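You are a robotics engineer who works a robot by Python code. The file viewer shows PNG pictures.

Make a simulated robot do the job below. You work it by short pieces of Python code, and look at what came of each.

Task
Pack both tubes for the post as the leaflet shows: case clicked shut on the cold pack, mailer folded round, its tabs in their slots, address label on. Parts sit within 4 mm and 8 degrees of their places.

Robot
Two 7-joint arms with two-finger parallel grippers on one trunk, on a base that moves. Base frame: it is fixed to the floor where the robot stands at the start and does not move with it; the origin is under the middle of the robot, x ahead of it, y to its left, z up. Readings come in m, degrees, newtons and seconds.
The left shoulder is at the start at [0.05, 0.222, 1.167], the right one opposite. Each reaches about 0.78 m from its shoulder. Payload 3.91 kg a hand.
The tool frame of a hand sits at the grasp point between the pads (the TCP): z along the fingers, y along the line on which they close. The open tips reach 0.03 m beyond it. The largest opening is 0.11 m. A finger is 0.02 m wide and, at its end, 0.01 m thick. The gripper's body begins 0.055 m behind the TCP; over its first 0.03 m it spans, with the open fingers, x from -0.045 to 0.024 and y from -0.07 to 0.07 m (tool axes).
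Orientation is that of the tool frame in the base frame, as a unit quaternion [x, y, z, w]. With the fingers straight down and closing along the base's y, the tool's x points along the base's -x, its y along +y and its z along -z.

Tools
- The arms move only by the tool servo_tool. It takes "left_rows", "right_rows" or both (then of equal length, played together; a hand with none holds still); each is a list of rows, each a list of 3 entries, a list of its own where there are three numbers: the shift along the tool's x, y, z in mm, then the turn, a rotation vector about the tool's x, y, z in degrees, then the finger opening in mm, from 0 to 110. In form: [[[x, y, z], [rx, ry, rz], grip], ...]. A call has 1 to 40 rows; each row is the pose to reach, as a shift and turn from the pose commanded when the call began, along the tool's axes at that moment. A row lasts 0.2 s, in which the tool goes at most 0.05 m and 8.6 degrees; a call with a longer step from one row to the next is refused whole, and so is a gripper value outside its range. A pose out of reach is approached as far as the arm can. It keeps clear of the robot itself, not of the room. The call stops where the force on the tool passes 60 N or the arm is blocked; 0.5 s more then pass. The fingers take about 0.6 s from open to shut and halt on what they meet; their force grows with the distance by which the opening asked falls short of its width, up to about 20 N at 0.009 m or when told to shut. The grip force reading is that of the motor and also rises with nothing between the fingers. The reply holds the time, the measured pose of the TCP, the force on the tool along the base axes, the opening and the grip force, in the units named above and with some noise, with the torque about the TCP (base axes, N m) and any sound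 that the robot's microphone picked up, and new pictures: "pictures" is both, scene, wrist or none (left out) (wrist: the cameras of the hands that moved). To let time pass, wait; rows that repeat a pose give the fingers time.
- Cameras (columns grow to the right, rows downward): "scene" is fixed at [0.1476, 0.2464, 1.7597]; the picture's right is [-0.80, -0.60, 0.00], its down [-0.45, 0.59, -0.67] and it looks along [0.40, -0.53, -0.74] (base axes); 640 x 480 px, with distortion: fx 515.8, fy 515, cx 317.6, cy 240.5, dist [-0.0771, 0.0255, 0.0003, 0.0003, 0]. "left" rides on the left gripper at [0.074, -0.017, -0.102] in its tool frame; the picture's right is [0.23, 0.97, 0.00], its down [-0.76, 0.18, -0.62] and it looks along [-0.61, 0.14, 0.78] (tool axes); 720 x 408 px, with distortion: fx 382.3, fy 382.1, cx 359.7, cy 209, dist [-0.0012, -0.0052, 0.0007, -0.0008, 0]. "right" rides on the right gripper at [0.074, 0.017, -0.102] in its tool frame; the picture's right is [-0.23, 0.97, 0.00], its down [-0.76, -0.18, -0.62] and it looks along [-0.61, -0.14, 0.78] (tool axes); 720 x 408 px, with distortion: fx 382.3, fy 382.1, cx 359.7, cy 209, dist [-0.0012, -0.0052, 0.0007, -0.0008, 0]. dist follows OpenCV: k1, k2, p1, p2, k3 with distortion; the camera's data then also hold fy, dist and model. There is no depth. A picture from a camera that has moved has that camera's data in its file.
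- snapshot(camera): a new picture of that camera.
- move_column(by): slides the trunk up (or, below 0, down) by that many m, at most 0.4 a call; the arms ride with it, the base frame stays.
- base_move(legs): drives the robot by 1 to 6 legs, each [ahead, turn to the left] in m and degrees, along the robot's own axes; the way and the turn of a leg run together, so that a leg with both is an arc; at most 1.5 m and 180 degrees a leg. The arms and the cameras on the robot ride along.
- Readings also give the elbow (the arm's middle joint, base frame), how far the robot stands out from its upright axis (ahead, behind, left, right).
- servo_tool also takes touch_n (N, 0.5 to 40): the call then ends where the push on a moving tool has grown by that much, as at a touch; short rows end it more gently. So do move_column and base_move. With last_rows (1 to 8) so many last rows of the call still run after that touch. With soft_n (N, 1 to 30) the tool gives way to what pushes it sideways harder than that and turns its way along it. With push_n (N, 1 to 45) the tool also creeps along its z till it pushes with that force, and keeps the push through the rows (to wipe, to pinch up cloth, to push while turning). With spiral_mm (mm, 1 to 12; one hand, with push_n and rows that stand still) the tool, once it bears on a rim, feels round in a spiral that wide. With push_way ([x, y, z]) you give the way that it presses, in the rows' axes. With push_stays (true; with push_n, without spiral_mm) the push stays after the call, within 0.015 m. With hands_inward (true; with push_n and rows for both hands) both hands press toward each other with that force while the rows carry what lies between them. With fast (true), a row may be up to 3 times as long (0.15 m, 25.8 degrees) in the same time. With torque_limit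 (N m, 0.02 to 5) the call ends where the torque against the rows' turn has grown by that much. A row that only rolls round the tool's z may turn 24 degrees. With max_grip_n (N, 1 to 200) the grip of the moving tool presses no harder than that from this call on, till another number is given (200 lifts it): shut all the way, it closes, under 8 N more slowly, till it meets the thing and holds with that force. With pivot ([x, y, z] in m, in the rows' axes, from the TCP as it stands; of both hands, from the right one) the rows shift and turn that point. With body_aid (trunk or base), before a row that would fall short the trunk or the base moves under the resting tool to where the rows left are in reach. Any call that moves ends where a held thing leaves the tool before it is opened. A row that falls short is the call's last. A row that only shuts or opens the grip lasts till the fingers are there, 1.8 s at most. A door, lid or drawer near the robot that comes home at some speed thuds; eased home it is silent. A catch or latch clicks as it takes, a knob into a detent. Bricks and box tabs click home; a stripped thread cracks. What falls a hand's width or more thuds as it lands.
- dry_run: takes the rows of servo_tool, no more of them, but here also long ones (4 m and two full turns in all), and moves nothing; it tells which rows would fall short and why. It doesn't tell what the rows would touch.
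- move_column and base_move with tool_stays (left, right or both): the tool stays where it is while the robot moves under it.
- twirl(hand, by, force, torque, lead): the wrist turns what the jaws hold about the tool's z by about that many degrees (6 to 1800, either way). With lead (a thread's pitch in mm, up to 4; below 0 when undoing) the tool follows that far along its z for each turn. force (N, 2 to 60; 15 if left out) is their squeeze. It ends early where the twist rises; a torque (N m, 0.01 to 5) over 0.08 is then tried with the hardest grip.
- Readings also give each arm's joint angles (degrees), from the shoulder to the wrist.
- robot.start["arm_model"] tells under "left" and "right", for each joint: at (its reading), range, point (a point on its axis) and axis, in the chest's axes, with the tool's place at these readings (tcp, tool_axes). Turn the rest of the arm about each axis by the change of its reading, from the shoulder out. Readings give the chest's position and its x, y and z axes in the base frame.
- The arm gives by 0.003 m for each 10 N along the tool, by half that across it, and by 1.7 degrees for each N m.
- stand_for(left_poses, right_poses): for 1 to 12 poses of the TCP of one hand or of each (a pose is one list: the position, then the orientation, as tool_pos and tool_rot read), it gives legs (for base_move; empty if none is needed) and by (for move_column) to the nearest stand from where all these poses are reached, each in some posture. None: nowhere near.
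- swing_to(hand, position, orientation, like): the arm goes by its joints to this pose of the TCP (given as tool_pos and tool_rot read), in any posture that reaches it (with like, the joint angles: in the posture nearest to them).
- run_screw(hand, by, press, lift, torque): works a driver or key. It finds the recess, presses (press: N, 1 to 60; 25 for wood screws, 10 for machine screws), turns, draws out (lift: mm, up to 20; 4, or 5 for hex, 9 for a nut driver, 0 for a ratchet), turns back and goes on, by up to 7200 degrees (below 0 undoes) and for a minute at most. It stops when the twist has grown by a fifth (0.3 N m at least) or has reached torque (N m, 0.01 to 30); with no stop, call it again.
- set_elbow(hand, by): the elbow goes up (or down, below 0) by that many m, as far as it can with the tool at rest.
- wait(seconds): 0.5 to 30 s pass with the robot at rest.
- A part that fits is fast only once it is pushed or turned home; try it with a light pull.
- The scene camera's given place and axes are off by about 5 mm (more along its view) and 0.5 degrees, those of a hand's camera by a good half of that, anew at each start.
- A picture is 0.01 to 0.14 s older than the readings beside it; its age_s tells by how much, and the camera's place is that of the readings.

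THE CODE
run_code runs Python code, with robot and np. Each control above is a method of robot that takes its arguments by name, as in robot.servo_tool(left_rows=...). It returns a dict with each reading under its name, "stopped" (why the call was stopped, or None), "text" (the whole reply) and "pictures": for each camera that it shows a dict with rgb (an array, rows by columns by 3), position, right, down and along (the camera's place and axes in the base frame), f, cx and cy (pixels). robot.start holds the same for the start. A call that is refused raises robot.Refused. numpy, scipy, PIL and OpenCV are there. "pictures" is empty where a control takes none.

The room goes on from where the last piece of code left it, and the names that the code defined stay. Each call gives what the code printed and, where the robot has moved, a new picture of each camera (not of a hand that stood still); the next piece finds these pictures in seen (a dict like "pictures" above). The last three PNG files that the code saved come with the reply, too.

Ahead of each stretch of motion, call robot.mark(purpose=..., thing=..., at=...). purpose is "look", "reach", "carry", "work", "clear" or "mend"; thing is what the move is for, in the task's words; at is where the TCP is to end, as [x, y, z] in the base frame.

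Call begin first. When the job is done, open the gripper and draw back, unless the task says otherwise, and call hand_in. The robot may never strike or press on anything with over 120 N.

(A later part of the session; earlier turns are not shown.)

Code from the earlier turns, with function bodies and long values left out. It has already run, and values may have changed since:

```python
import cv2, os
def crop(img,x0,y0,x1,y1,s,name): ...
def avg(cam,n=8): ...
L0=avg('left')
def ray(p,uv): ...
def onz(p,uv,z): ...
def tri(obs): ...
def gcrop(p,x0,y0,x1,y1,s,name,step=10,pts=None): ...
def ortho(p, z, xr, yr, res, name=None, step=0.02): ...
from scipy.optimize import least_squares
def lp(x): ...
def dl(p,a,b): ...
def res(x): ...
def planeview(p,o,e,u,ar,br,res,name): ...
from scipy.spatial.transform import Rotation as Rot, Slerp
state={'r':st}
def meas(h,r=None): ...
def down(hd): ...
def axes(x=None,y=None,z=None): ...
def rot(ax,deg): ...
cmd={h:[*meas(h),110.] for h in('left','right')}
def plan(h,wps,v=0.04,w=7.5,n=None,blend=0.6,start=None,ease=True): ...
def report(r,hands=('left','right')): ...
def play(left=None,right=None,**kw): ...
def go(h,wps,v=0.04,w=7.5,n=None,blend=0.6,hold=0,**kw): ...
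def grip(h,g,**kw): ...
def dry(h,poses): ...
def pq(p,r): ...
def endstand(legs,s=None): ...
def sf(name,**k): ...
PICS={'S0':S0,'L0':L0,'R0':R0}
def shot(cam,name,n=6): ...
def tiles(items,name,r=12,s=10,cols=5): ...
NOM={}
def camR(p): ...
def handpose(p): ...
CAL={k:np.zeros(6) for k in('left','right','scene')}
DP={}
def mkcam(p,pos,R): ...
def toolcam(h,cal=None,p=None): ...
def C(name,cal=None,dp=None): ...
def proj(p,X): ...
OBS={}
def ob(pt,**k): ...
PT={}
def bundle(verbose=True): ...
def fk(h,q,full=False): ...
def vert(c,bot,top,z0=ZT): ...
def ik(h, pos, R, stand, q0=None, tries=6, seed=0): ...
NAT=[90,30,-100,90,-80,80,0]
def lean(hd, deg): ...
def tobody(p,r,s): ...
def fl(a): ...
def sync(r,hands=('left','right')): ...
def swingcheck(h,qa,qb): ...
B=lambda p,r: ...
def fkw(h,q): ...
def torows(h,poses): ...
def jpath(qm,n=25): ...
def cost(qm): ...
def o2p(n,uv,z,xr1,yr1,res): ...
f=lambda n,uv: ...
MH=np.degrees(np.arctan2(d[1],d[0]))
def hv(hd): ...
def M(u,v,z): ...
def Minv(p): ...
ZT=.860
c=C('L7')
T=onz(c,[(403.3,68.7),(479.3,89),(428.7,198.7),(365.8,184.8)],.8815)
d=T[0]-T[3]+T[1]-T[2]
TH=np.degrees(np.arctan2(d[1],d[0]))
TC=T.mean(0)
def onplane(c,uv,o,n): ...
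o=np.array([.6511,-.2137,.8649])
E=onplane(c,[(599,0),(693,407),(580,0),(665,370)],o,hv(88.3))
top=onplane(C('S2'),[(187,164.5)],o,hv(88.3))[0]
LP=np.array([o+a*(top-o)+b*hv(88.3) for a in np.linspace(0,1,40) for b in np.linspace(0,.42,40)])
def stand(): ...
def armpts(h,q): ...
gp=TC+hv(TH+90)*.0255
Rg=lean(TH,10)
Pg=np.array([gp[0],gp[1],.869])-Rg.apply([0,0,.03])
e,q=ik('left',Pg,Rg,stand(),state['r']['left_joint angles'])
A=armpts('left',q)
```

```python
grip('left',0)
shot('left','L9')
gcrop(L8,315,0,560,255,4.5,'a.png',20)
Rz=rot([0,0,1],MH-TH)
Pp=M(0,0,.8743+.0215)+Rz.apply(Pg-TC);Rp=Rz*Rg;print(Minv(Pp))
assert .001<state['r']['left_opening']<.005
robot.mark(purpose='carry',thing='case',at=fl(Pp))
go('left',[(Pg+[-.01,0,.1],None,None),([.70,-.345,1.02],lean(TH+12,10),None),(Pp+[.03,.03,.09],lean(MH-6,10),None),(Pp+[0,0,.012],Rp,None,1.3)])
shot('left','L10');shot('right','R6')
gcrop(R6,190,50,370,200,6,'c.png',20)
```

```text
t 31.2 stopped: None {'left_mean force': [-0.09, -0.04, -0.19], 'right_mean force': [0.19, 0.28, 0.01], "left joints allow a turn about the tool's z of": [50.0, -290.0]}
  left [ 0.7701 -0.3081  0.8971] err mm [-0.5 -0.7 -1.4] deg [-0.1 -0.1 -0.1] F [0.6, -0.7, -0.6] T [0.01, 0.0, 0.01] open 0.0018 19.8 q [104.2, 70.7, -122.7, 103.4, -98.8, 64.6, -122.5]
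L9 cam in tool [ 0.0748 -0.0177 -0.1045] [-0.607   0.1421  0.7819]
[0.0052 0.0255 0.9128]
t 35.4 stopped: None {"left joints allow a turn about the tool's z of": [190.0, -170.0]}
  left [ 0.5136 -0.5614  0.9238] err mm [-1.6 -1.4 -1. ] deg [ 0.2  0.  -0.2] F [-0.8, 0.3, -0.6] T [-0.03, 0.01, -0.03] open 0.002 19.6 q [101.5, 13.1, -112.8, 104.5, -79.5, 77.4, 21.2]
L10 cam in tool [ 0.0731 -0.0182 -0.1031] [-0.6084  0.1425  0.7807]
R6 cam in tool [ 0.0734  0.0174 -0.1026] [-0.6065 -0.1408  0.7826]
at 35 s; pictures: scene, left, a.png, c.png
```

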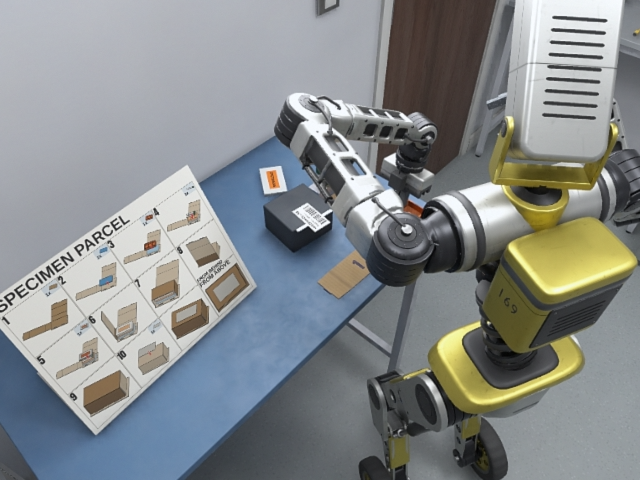

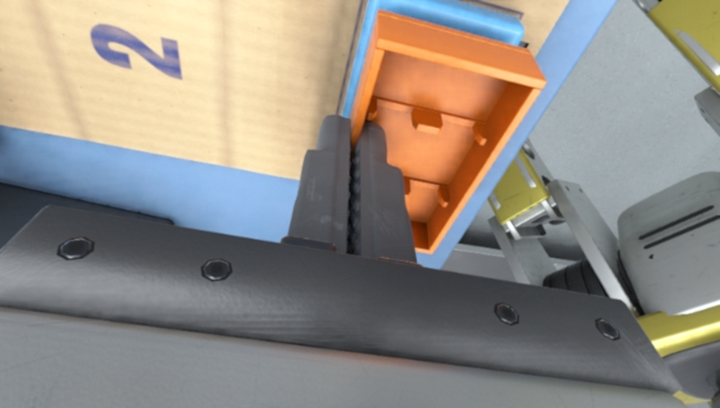

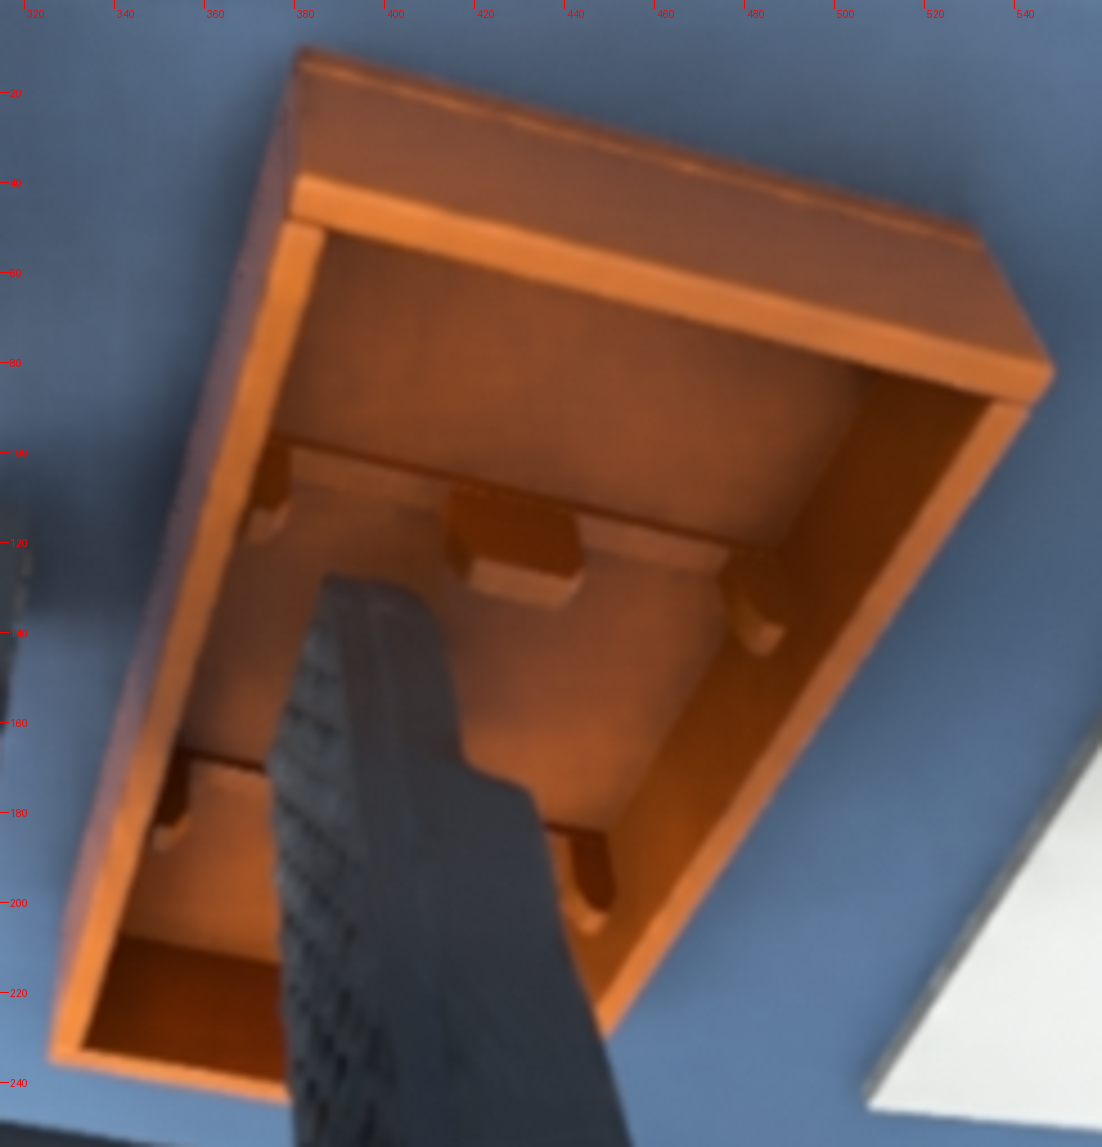

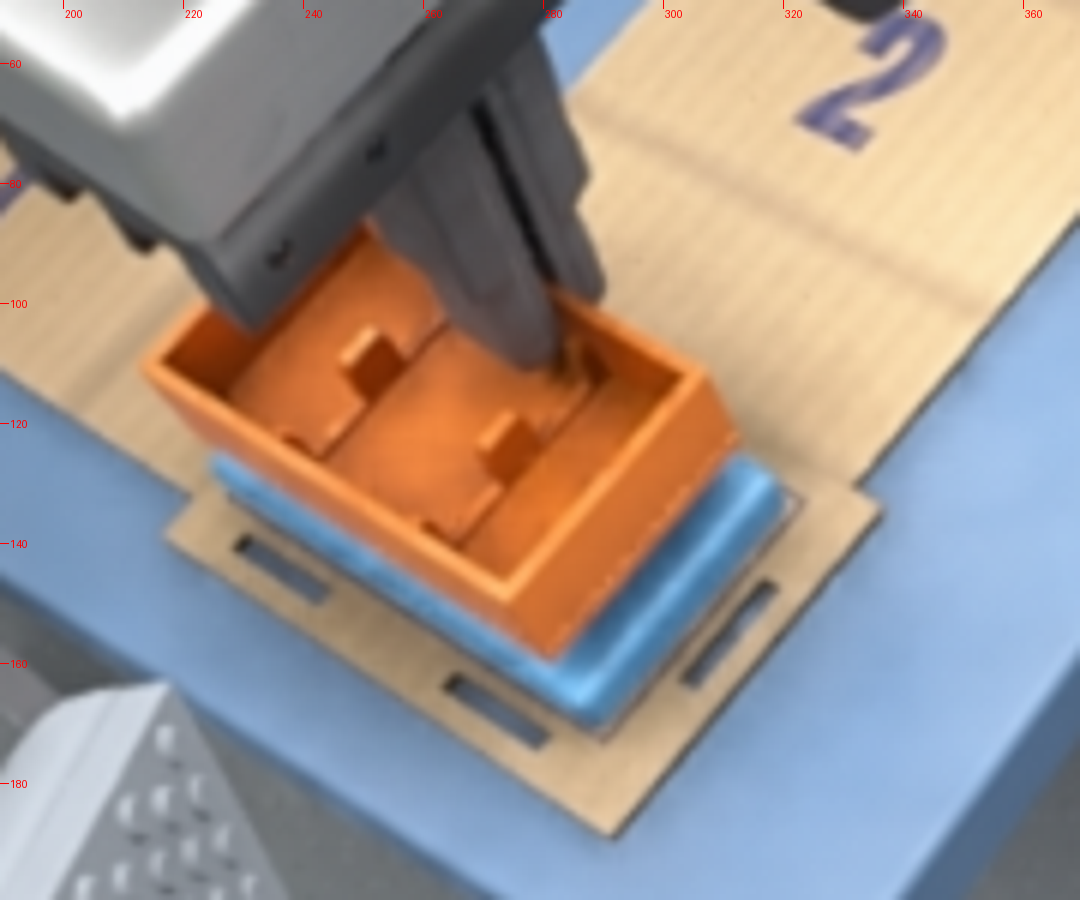

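```python
def track(ref,new,uv,r=7,s=5):
    g=lambda n:cv2.cvtColor(PICS[n]['rgb'],cv2.COLOR_RGB2GRAY)
    a=cv2.resize(cv2.getRectSubPix(g(ref),(2*r+1,2*r+1),tuple(map(float,uv))),None,fx=8,fy=8,interpolation=cv2.INTER_CUBIC)
    b=cv2.resize(cv2.getRectSubPix(g(new),(2*(r+s)+1,)*2,tuple(map(float,uv))),None,fx=8,fy=8,interpolation=cv2.INTER_CUBIC)
    _,m,_,l=cv2.minMaxLoc(cv2.matchTemplate(b,a,cv2.TM_CCOEFF_NORMED));return np.array(uv)+np.array(l)/8-s,m
def reloc(n,pairs):
    X=np.array([p[0] for p in pairs]);uv=np.array([p[1] for p in pairs])
    s=least_squares(lambda d:np.r_[d/np.array([.001]*3+[.003]*3),((proj(C(n,dp={n:d}),X)-uv)/.5).ravel()],np.zeros(6),x_scale=.001);DP[n]=s.x;print('reloc',n,(s.x*1000).round(1),np.abs(s.fun[6:]).max().round(1))
reloc('R6',[(PT[k],track('R2','R6',OBS[k]['R2'])[0]) for k in('bNL','bNR')])
a=[(378.3,39.5),(547.5,82),(431,255)];b=[(306.7,110),(274,150),(212.5,110.5)]
tiles([(L10,q) for q in a+[(377,9.5),(530,50)]]+[(R6,q) for q in b+[(313.3,123.3),(281.5,159.7)]],'a.png')
for p,q in zip(a+[(377,9.5),(530,50)],b+[(313.3,123.3),(281.5,159.7)]):
    X,e=tri([(C('L10'),p),(C('R6'),q)]);print(Minv(X),e)
```

```text
reloc R6 [ 0.2  0.2  0.1  0.1 -0.5  0.1] 0.5
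[0.0488 0.0255 0.9077] [array([0.2, 0.8]), array([0.2, 0. ])]
[ 0.0486 -0.0283  0.9063] [array([ 0.1, -1.3]), array([-0.4, -0.2])]
[-0.0477 -0.0276  0.9064] [array([ 0.6, -1.5]), array([-0.5, -0.6])]
[0.0476 0.0257 0.8831] [array([-0.1, -0.2]), array([-0.1, -0. ])]
[ 0.0487 -0.028   0.8862] [array([-0. , -0.8]), array([-0.2, -0.1])]
at 35 s; pictures: a.png
```

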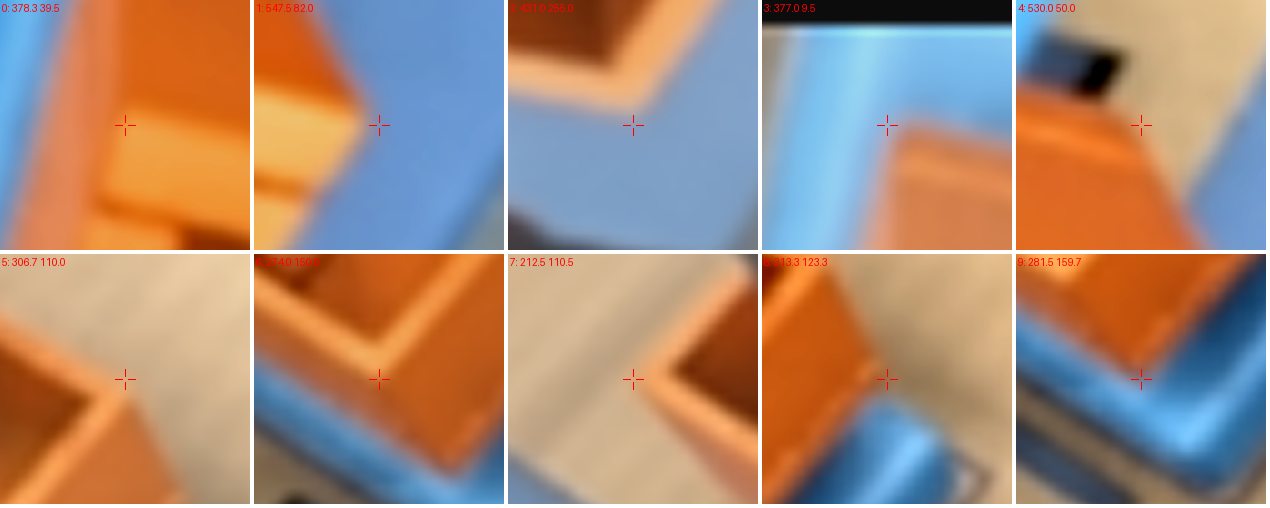

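```python
dl_=-.0005*hv(MH)+.0011*hv(MH+90)
go('left',[(Pp+dl_+[0,0,.006],None,None),(Pp+dl_-[0,0,.003],None,None)],v=.004,touch_n=3)
shot('left','L11');shot('right','R7')
gcrop(R7,190,50,370,200,6,'c.png',20)
gcrop(L4,0,0,220,170,6,'a.png',20)
gcrop(L7,0,0,200,220,5,'b.png',20)
```

```text
t 36.9 stopped: stopped in row 5 (left hand): the force on the tool changed by as much as was asked; the commanded pose now lies on the row's line, as far along as the tool got {"left joints allow a turn about the tool's z of": [190.0, -170.0], 'stopped in row 5 (left hand)': "the force on the tool changed by as much as was asked; the commanded pose now lies on the row's line, as far along as the tool got"}
  left [ 0.5154 -0.5595  0.914 ] err mm [0. 0. 0.] deg [0. 0. 0.] F [0.7, 1.0, 0.7] T [-0.06, -0.01, 0.05] open 0.002 20.0 q [100.4, 13.2, -113.7, 104.3, -80.9, 76.5, 21.2]
L11 cam in tool [ 0.0747 -0.016  -0.1022] [-0.6077  0.1397  0.7819]
R7 cam in tool [ 0.0735  0.0176 -0.1024] [-0.6081 -0.1421  0.7812]
at 37 s; pictures: scene, left, c.png, a.png, b.png
```

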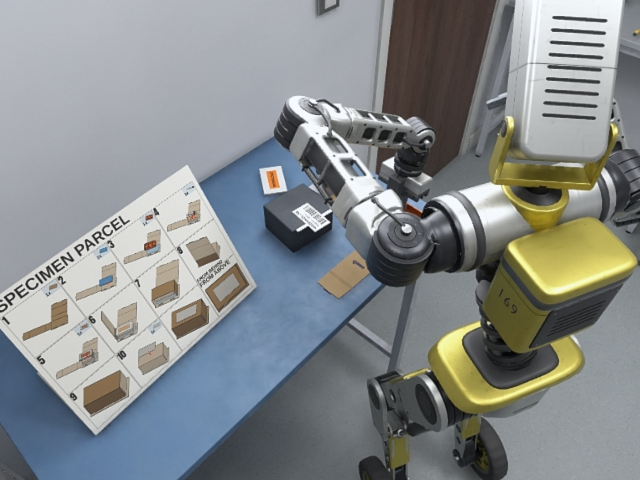

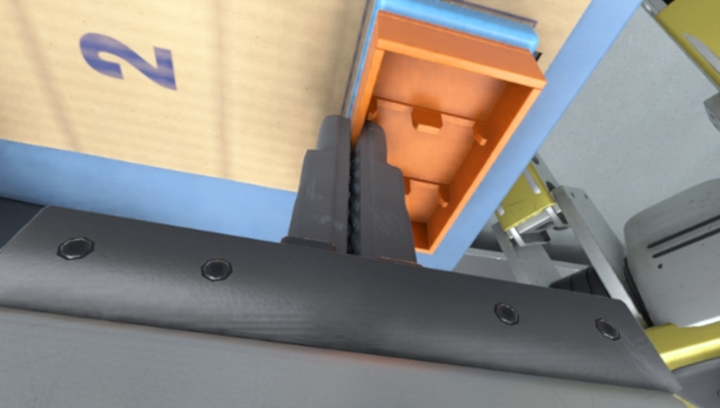

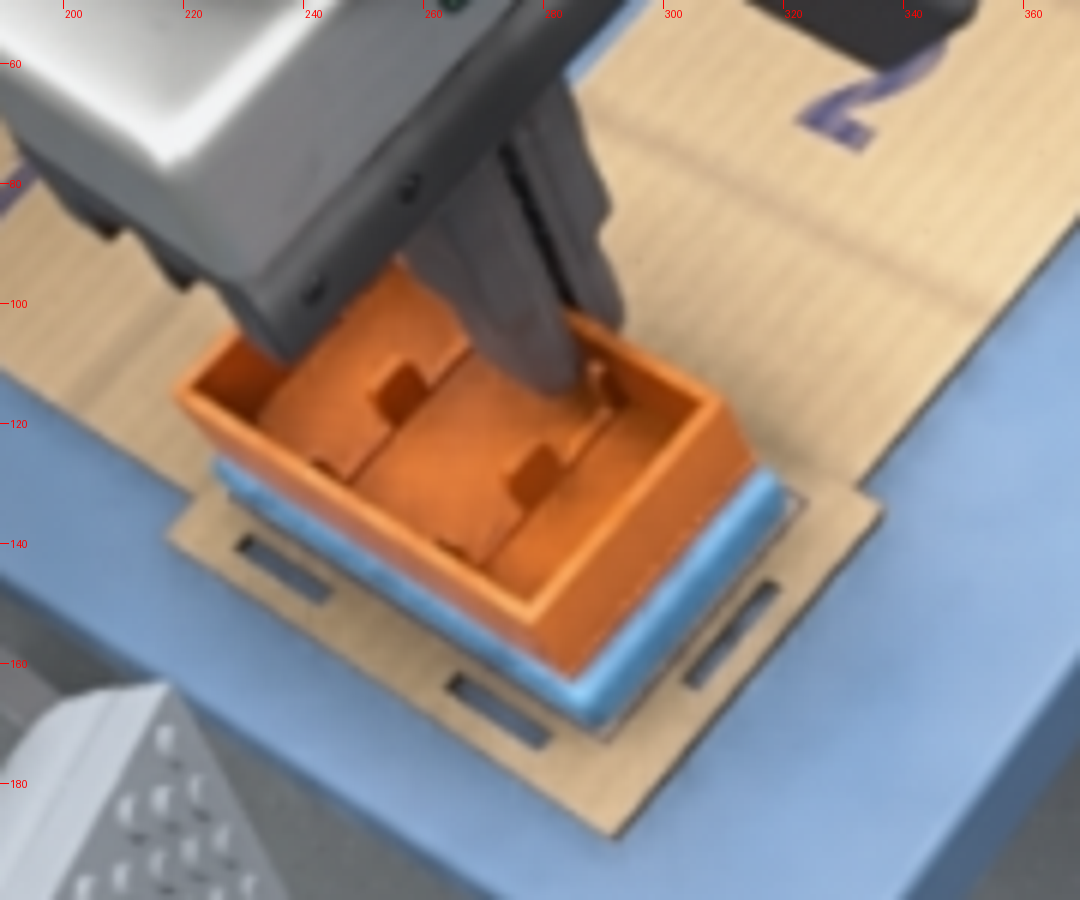

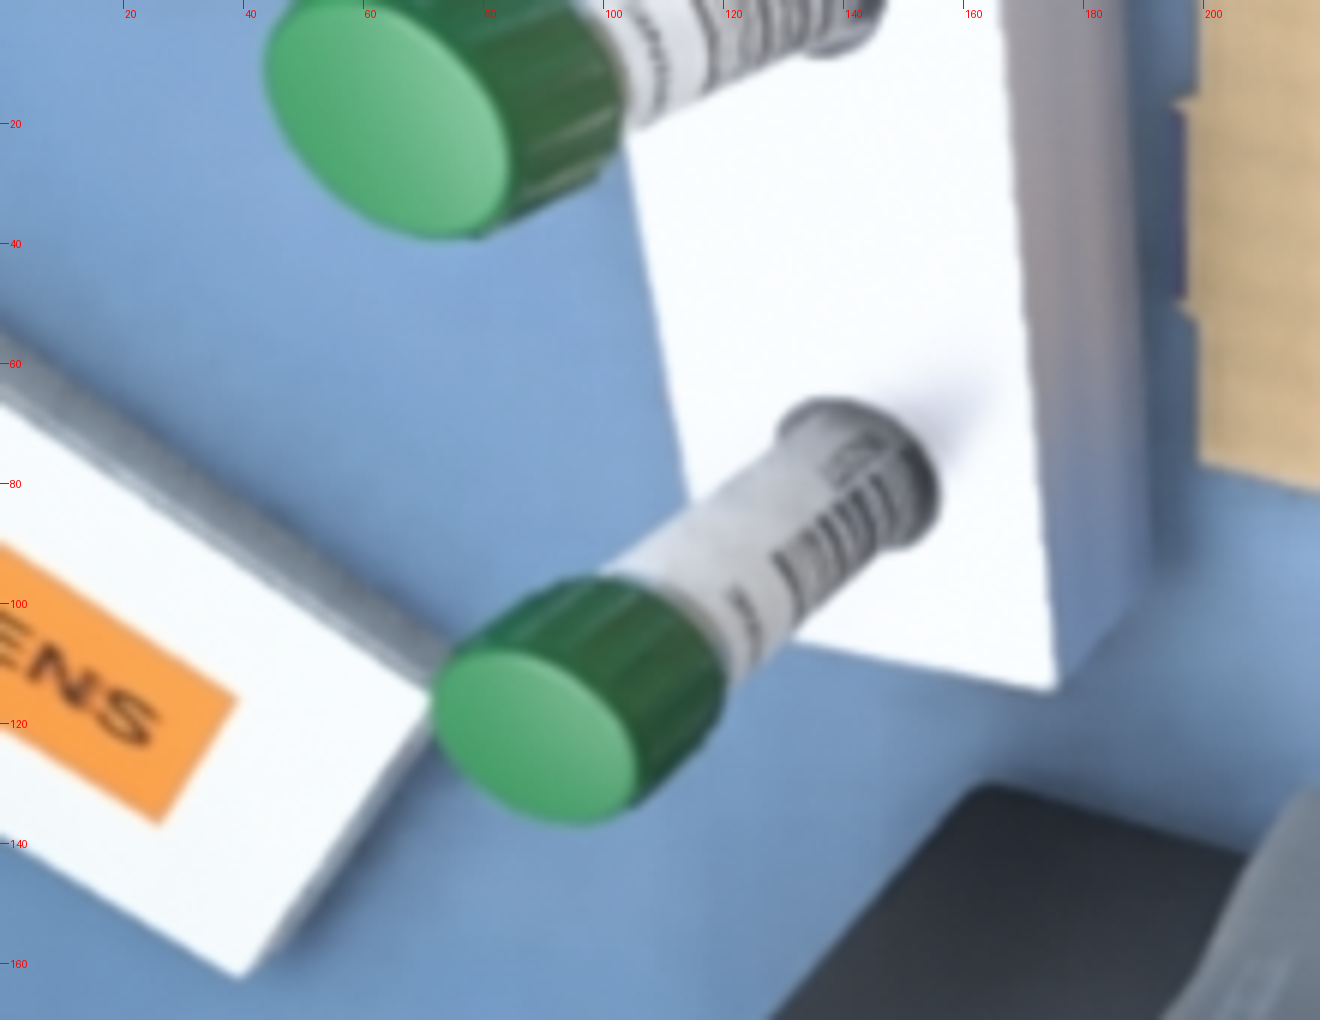

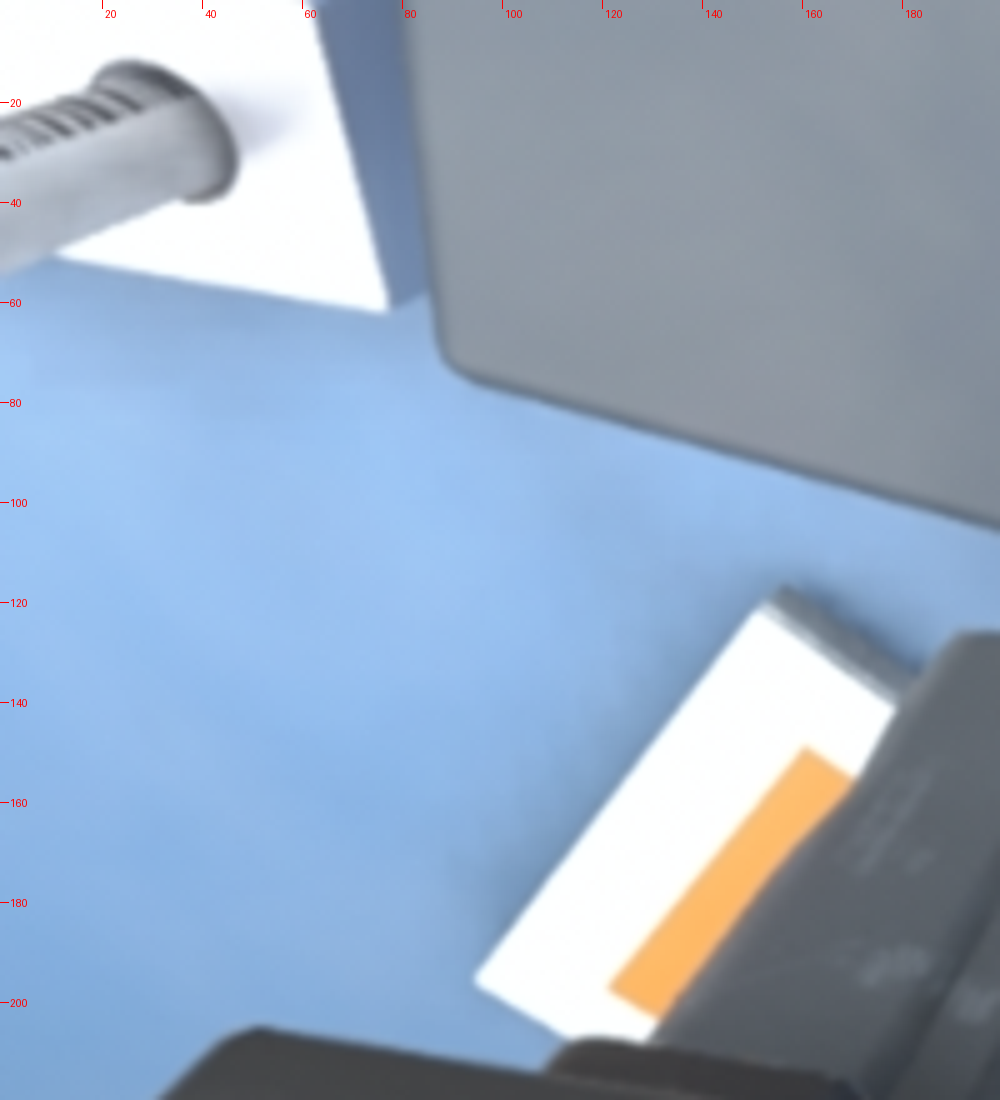

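```python
reloc('R7',[(PT[k],track('R2','R7',OBS[k]['R2'])[0]) for k in('bNL','bNR')])
for p,q in zip([(377.7,38),(546.3,80.7),(431.3,254)],[(309.5,115.3),(277.8,153.3),(217.7,115.3)]):
    X,e=tri([(C('L11'),p),(C('R7'),q)]);print(Minv(X),e)
S=C('S2')
for nm,o in[('capL',[(C('L4'),(88.5,122.3)),(S,(318.8,166.7))]),('capR',[(C('L4'),(63.7,19.5)),(S,(332,157.5))]),('holeL',[(C('L4'),(142.5,78.5)),(C('L7'),(32,26))]),
  ('lidA',[(C('L4'),(71,115.5)),(C('L7'),(151.5,120)),(S,(287,190.3))]),('lidB',[(C('L4'),(39.5,163)),(S,(263.7,193.7))]),('lidC',[(C('L7'),(93.8,195.3)),(S,(280.7,165.3))]),
  ('post a',[(C('L7'),(420,112.3)),(C('L8'),(420,122.3))]),('post b',[(C('L7'),(431.3,115.5)),(C('L8'),(442.5,127.3))]),('notch c',[(C('L7'),(449,115.3)),(C('L8'),(477.5,122))]),('notch a',[(C('L7'),(399.8,103)),(C('L8'),(378.8,98.5))]),('notch b',[(C('L7'),(417.7,107.5)),(C('L8'),(415,107.5))])]:
    X,e=tri(o);PT[nm]=X;print(nm,X,np.abs(e).max(), ((X-TC)@hv(TH),(X-TC)@hv(TH+90)) if nm[0] in'pn' else'')
print(np.linalg.norm(np.diff(onz(C('L4'),[(71.5,117),(105.7,127.5)],PT['capL'][2]),axis=0)))
ortho(C('L4'),PT['capL'][2],(0.66,0.76),(-0.62,-.5),0.00012,'a.png',.01);
```

```text
reloc R7 [ 0.1  0.2  0.1  0.4 -0.3  0.1] 0.3
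[0.0476 0.0262 0.8973] [array([0.4, 1.6]), array([0.4, 0.1])]
[ 0.0476 -0.0268  0.8969] [array([ 0. , -0.1]), array([-0., -0.])]
[-0.0484 -0.0267  0.8962] [array([ 0.4, -0.9]), array([-0.3, -0.4])]
capL [ 0.7175 -0.5269  0.9525] 0.1 
capR [ 0.7127 -0.5744  0.9524] 0.5 
holeL [ 0.7182 -0.5265  0.8911] 0.4 
lidA [ 0.7862 -0.4837  0.8692] 1.3 
lidB [ 0.8249 -0.4394  0.8696] 0.0 
lidC [ 0.8545 -0.5428  0.8782] 0.4 
post a [ 0.7622 -0.2832  0.8699] 0.3 (np.float64(0.017453223477376135), np.float64(0.003035621709705568))
post b [ 0.7646 -0.274   0.8687] 0.3 (np.float64(0.01663055737520595), np.float64(-0.006374249113527001))
notch c [ 0.7673 -0.2582  0.8594] 0.2 (np.float64(0.016498201742082223), np.float64(-0.02247106560515321))
notch a [ 0.7601 -0.2983  0.8601] 1.7 (np.float64(0.01705555802492407), np.float64(0.01831488012247854))
notch b [ 0.763  -0.2839  0.8594] 1.3 (np.float64(0.01652991970114882), np.float64(0.003596017827333785))
0.015461402045787774
at 37 s; pictures: a.png
```

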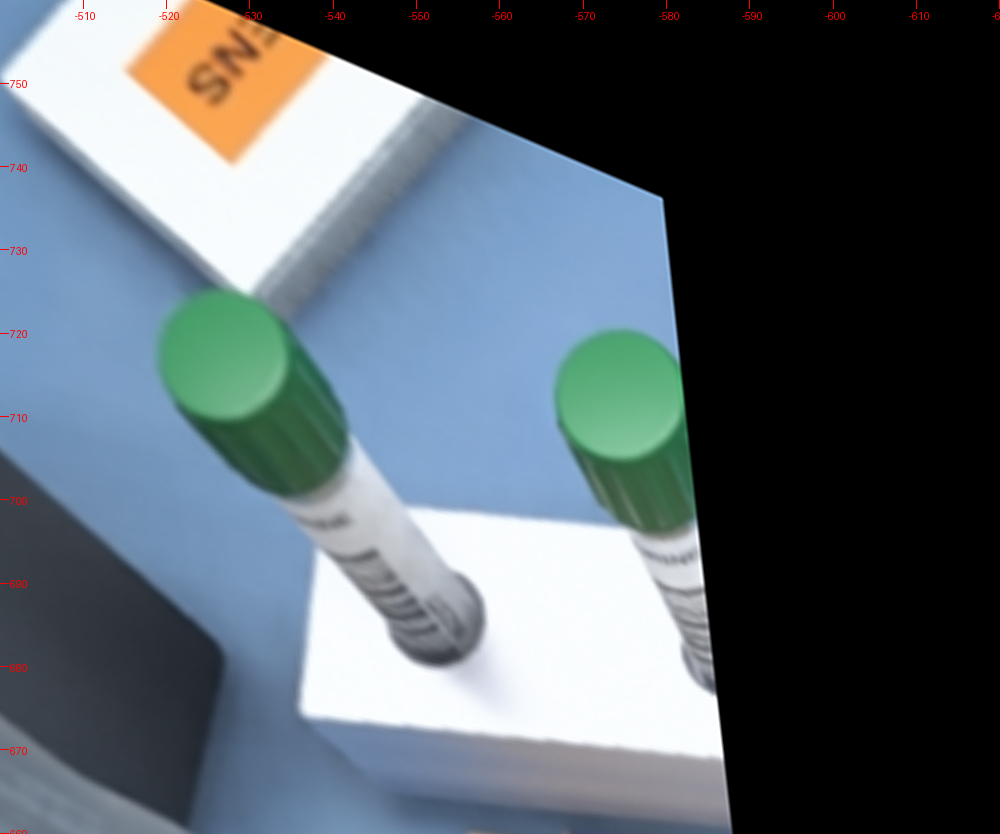

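```python
def virt(h,P,R): 
    c=CAL[h];return mkcam(L0,np.array(P)+R.apply(NOM[h][0]+c[:3]),R*Rot.from_rotvec(c[3:])*NOM[h][1])
tc=[M(a*.048,b*.027,.897) for a in(-1,1) for b in(-1,1)]
for P,R in[([.62,-.38,1.06],down(0)),([.6,-.38,1.08],down(-10)),([.6,-.38,1.08],down(10)),([.6,-.38,1.08],rot([1,0,0],-15)*down(-10)),([.6,-.39,1.06],rot([1,0,0],-20)*down(-15))]:
    print(proj(virt('left',P,R),tc).round().tolist(),ik('left',P,R,stand(),state['r']['left_joint angles']))
AL=76;HP=22
def pickpose(cap):
    R=lean(HP,-AL);cc=np.array([cap[0],cap[1],cap[2]-.0085]);return cc-R.apply([0,0,.0265]),R
def placepose(u,v,z=.9015,tilt=14):
    R=lean(MH,90-tilt-AL);return M(u,v,z)-R.apply([0,0,.0265]),R
Pk,Rk=pickpose(PT['capR'])
e,q=ik('right',Pk,Rk,stand(),state['r']['right_joint angles']);print(e,q,armpts('right',q)[[3,5]])
print(ik('right',*placepose(.034,.012),stand(),NAT))
lp_=plan('left',[(cmd['left'][0]+[0,0,.06],None,16),([.6,-.39,1.06],rot([1,0,0],-20)*down(-15),16)],start=[*cmd['left'][:2],16])
rp_=plan('right',[([.55,-.70,1.04],lean(27,-70),60),(Pk-hv(HP)*.035+[0,0,.012],Rk,36)],v=.028)
print(len(lp_),len(rp_))
n=max(len(lp_),len(rp_));lp_+=[lp_[-1]]*(n-len(lp_));rp_+=[rp_[-1]]*(n-len(rp_))
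Pq,Rq=placepose(.034,.012)
nx=plan('right',[(Pk,Rk,16),(Pk+[0,0,.05],None,None),(Pq+[0,0,.06],Rq,None),(Pq,None,None)],n=22,start=rp_[-1])
print(robot.dry_run(left_rows=torows('left',lp_+[lp_[-1]]*22),right_rows=torows('right',rp_+nx))['text'])
```

```text
[[441.0, 236.0], [471.0, 193.0], [525.0, 260.0], [560.0, 223.0]] (np.float64(0.0), array([ 132.,   62., -121.,  124.,  -71.,   86.,   89.]))
[[475.0, 192.0], [498.0, 142.0], [568.0, 207.0], [600.0, 160.0]] (np.float64(0.0), array([ 134.,   62., -117.,  127.,  -67.,   89.,   82.]))
[[415.0, 217.0], [450.0, 178.0], [487.0, 252.0], [525.0, 219.0]] (np.float64(0.0), array([ 137.,   61., -121.,  127.,  -66.,   87.,  102.]))
[[417.0, 175.0], [433.0, 124.0], [498.0, 176.0], [520.0, 130.0]] (np.float64(0.0), array([ 120.,   75., -100.,  132.,  -72.,   84.,   79.]))
[[409.0, 180.0], [420.0, 126.0], [493.0, 170.0], [510.0, 120.0]] (np.float64(0.0), array([ 116.,   78., -101.,  134.,  -76.,   77.,   74.]))
0.0 [  20.  -11.  -25.   91. -142.   47.  -37.] [[ 0.2498 -0.6241  0.9006]
 [ 0.5201 -0.6517  0.9979]]
(np.float64(0.0), array([ 101.,   12., -110.,  106.,  -84.,   70.,  156.]))
15 14
right hand would fall short: row 21, 22, 23 (row 21: joint 5 at its end (1 is at the shoulder); short by 0.009 m and 6.0 degrees; the last pose is in reach with the trunk moved by -0.25 m; with body_aid the robot looks for a place from which the rows are in reach)
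at 37 s; pictures: scene
```

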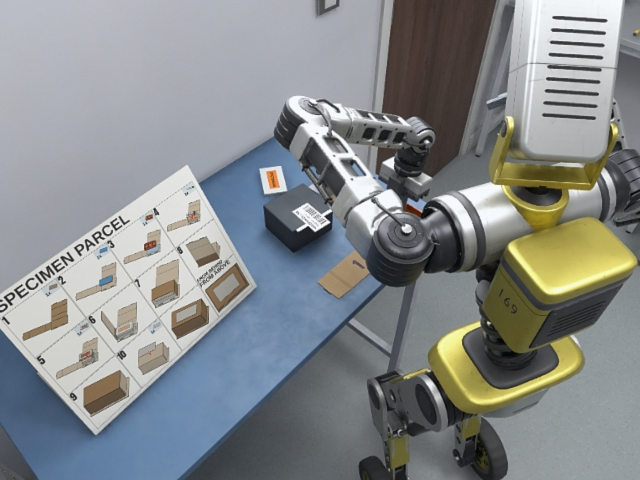

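```python
for HP,mid in[(45,(20,-35)),(45,(-15,-35)),(35,(15,-35)),(55,(0,-35))]:
    Pk,Rk=pickpose(PT['capR'])
    rp_=plan('right',[([.55,-.74,1.04],lean(HP,-70),60),(Pk-hv(HP)*.035+[0,0,.012],Rk,36)],n=15)
    nx=plan('right',[(Pk,Rk,16),(Pk+[0,0,.045],None,None),([.6,-.6,1.02],lean(*mid),None),(Pq+[0,0,.05],Rq,None),(Pq,None,None)],n=24,start=rp_[-1])
    print(HP,mid,robot.dry_run(left_rows=torows('left',lp_+[lp_[-1]]*24),right_rows=torows('right',rp_+nx))['text'])
    for q0 in(state['r']['right_joint angles'],NAT):
        e,q=ik('right',Pk,Rk,stand(),q0);print(e,q,armpts('right',q)[[3,5]].ravel())
```

```text
45 (20, -35) every row is in reach
0.0 [  37.    2.  -34.   74. -100.   53.  -58.] [ 0.2792 -0.7192  0.9395  0.563  -0.725   0.9919]
0.0 [ 56.  16. -70.  74. -62.  28. -64.] [ 0.2888 -0.8022  1.0102  0.5652 -0.7205  0.9949]
45 (-15, -35) every row is in reach
0.0 [  37.    2.  -34.   74. -100.   53.  -58.] [ 0.2792 -0.7192  0.9395  0.563  -0.725   0.9919]
0.0 [ 56.  16. -70.  74. -62.  28. -64.] [ 0.2888 -0.8022  1.0102  0.5652 -0.7205  0.9949]
35 (15, -35) every row is in reach
0.0 [  27.   -6.  -24.   83. -121.   53.  -50.] [ 0.2643 -0.6641  0.9127  0.5398 -0.6975  0.9923]
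0.0 [ 61.  20. -81.  83. -88.  11. -30.] [ 0.2841 -0.8221  1.0313  0.5424 -0.6975  0.9987]
55 (0, -35) every row is in reach
0.0 [  40.   -7.  -20.   62. -102.   71.  -71.] [ 0.3115 -0.6897  0.9538  0.5914 -0.748   0.9933]
0.0 [ 59.  12. -68.  62. -51.  44. -79.] [ 0.3093 -0.7913  1.0219  0.5937 -0.7474  0.9992]
at 37 s; pictures: scene
```

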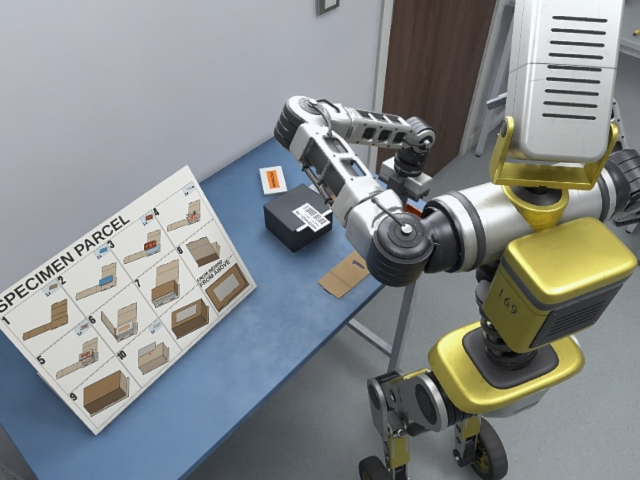

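```python
HP=45;Pk,Rk=pickpose(PT['capR'])
robot.mark(purpose='clear',thing='case',at=[.6,-.39,1.06])
grip('left',16)
lp_=plan('left',[(cmd['left'][0]+[0,0,.06],None,16,1.3),([.6,-.39,1.06],rot([1,0,0],-20)*down(-15),16)])
rp_=plan('right',[([.55,-.74,1.04],lean(HP,-70),70),(Pk-hv(HP)*.03+[0,0,.008],Rk,44)],n=len(lp_)+1)
robot.mark(purpose='reach',thing='first tube',at=fl(Pk))
r=play(left=lp_,right=rp_);print(r['right_elbow'])
shot('left','L12');shot('right','R8');shot('scene','S6')
gcrop(R8,240,0,520,260,4,'a.png',20,proj(C('R8'),[PT['capR'],PT['capL']]))
gcrop(L12,380,80,560,230,6,'b.png',20,proj(C('L12'),tc))
```

```text
t 37.5 stopped: None {'left_mean force': [0.07, -0.23, 0.36], 'right_mean force': [-0.03, -0.04, 0.06], "left joints allow a turn about the tool's z of": [190.0, -170.0]}
  left [ 0.5154 -0.5595  0.9139] err mm [ 0.   0.  -0.1] deg [-0.  -0.   0.3] F [-0.5, 0.3, -0.4] T [0.0, -0.01, -0.02] open 0.016 0.1 q [100.4, 13.2, -113.7, 104.3, -80.8, 76.4, 21.5]
t 41.1 stopped: None {"left joints allow a turn about the tool's z of": [240.0, -100.0], "right joints allow a turn about the tool's z of": [240.0, -110.0]}
  left [ 0.599  -0.3888  1.0593] err mm [-1.   1.2 -0.7] deg [-0.1  0.1  0.5] F [0.0, 0.4, -0.4] T [0.01, 0.02, -0.03] open 0.016 0.3 q [122.4, 77.4, -107.6, 133.8, -74.9, 75.3, 73.6]
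  right [ 0.6739 -0.6132  0.9578] err mm [ 0.6  0.6 -0.5] deg [ 0.  -0.   0.1] F [-0.7, 0.2, 0.9] T [0.01, -0.01, 0.01] open 0.0451 0.1 q [33.1, 1.6, -25.6, 80.2, -104.2, 60.3, -57.4]
[0.2688, -0.7107, 0.9264]
L12 cam in tool [ 0.074  -0.017  -0.1036] [-0.6066  0.1416  0.7822]
R8 cam in tool [ 0.0722  0.0183 -0.1031] [-0.6096 -0.1411  0.7801]
at 41 s; pictures: scene, right, left, a.png, b.png
```

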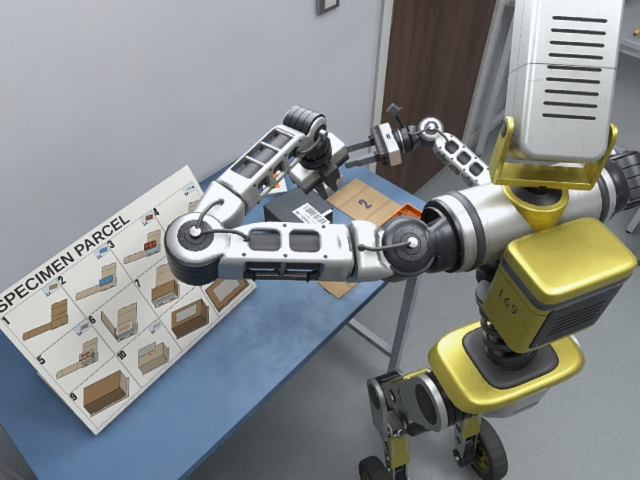

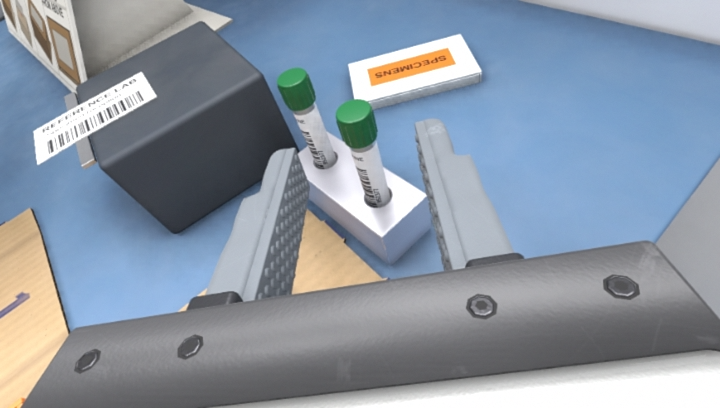

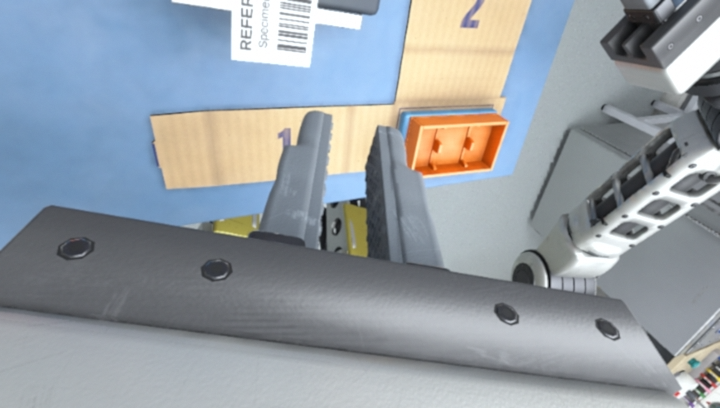

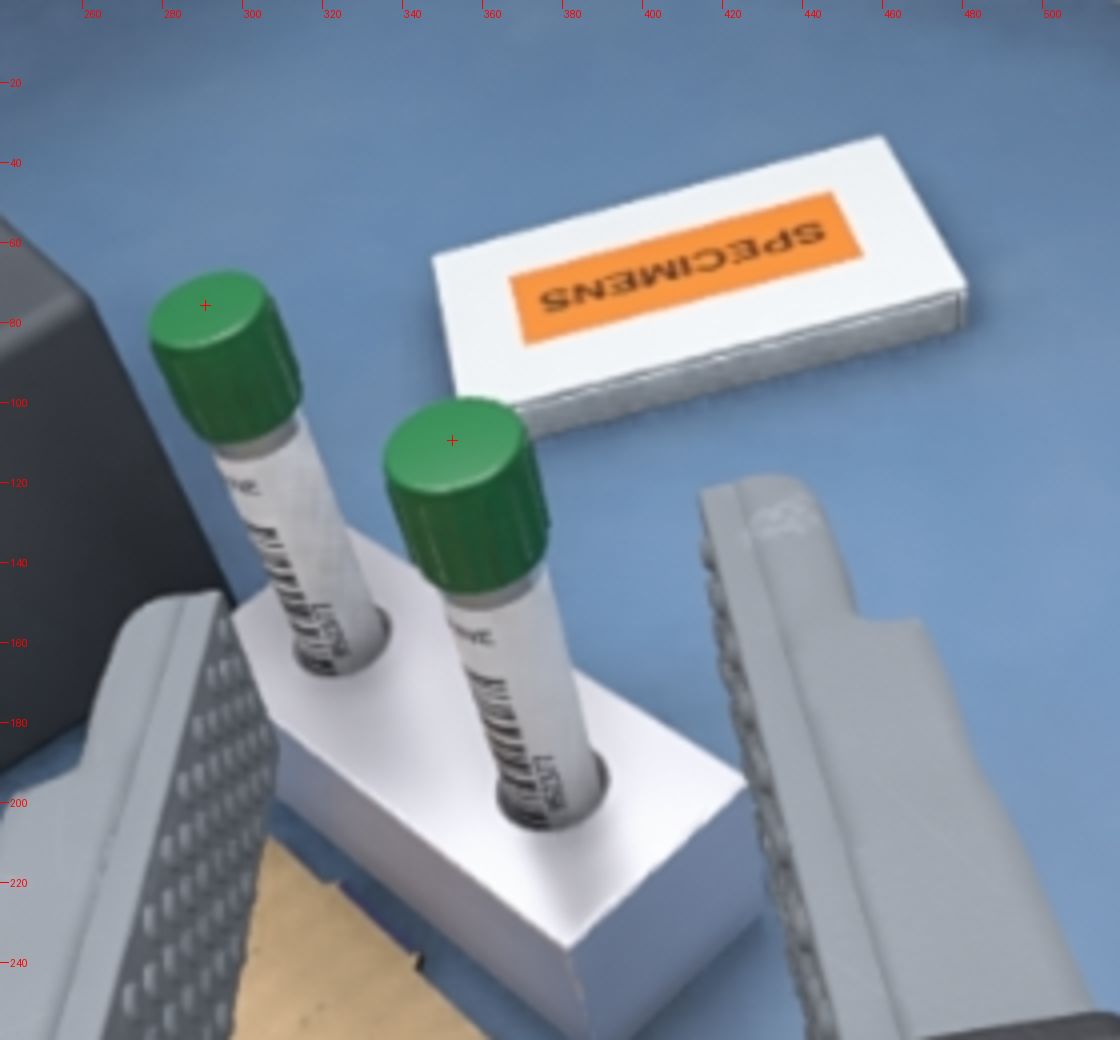

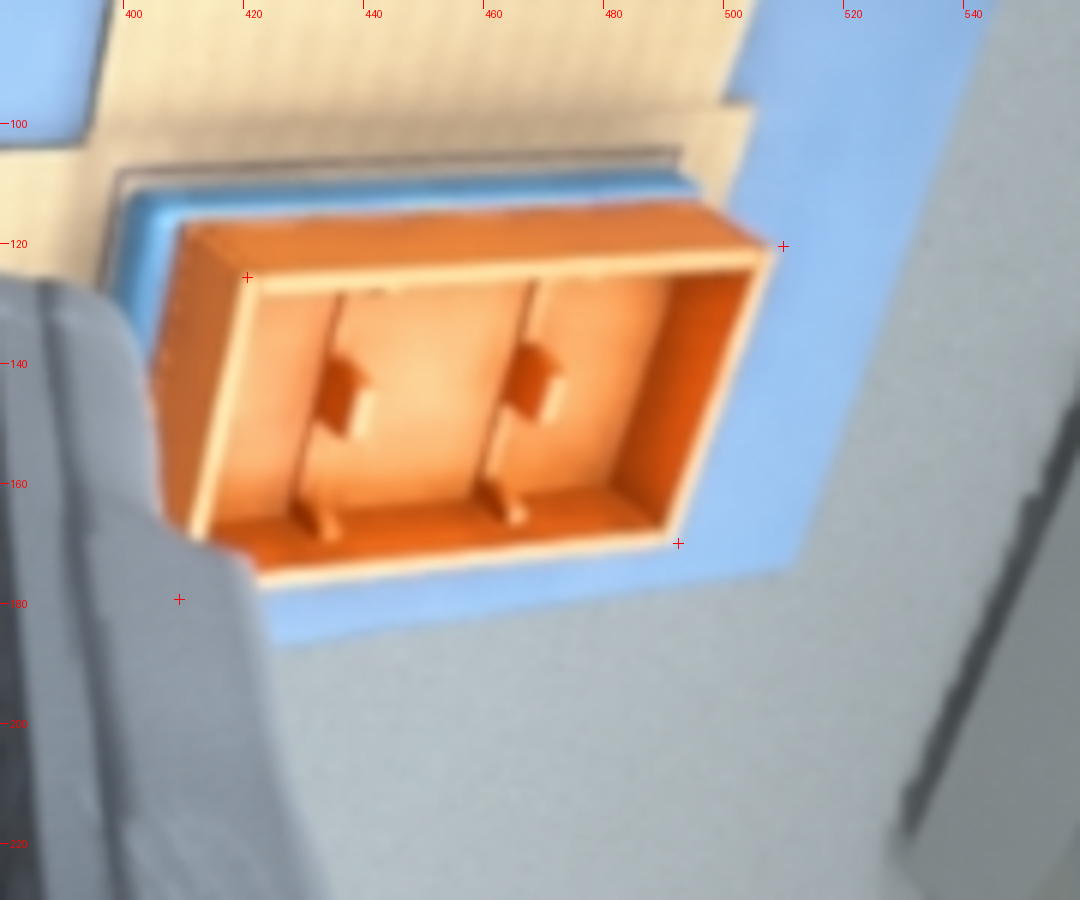

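```python
PT['capR'],e=tri([(C('L4'),(63.7,19.5)),(S,(332,157.5)),(C('R8'),(353.3,110.3))]);print(PT['capR'],e)
PT['capL'],e=tri([(C('L4'),(88.5,122.3)),(S,(318.8,166.7)),(C('R8'),(291.7,76.8))]);print(PT['capL'],e)
Pk,Rk=pickpose(PT['capR']);Pk=Pk+hv(HP)*.0005
go('right',[(Pk,Rk,30)],v=.012)
grip('right',0)
shot('right','R9')
gcrop(R9,240,0,520,260,4,'a.png',20,proj(C('R9'),[PT['capR'],PT['capL']]))
```

```text
[ 0.7128 -0.5745  0.9521] [array([ 0.5, -0.5]), array([-0.1, -0. ]), array([-0.2, -0.4])]
[ 0.7176 -0.5271  0.9522] [array([-0.1, -0.4]), array([0. , 0.1]), array([-0.2, -0.5])]
t 42.5 stopped: None {"right joints allow a turn about the tool's z of": [210.0, -110.0]}
  right [ 0.6974 -0.592   0.9495] err mm [ 2.4  0.4 -0.5] deg [-0.   0.2  0.3] F [0.9, -0.3, -0.2] T [0.01, 0.04, -0.02] open 0.0293 0.0 q [35.3, -2.3, -27.5, 74.0, -104.9, 57.4, -59.6]
t 43.1 stopped: None {'left_mean force': [-0.34, -0.3, -0.34], 'right_mean force': [-0.1, 0.58, -0.14], "right joints allow a turn about the tool's z of": [210.0, -110.0]}
  right [ 0.6973 -0.5919  0.9496] err mm [ 2.3  0.5 -0.4] deg [-0.   0.2  0.3] F [0.4, 0.5, 0.2] T [0.0, -0.01, 0.0] open 0.0151 19.7 q [35.3, -2.3, -27.5, 74.0, -104.9, 57.4, -59.6]
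R9 cam in tool [ 0.0743  0.0171 -0.1032] [-0.6059 -0.1408  0.783 ]
at 43 s; pictures: scene, right, a.png
```

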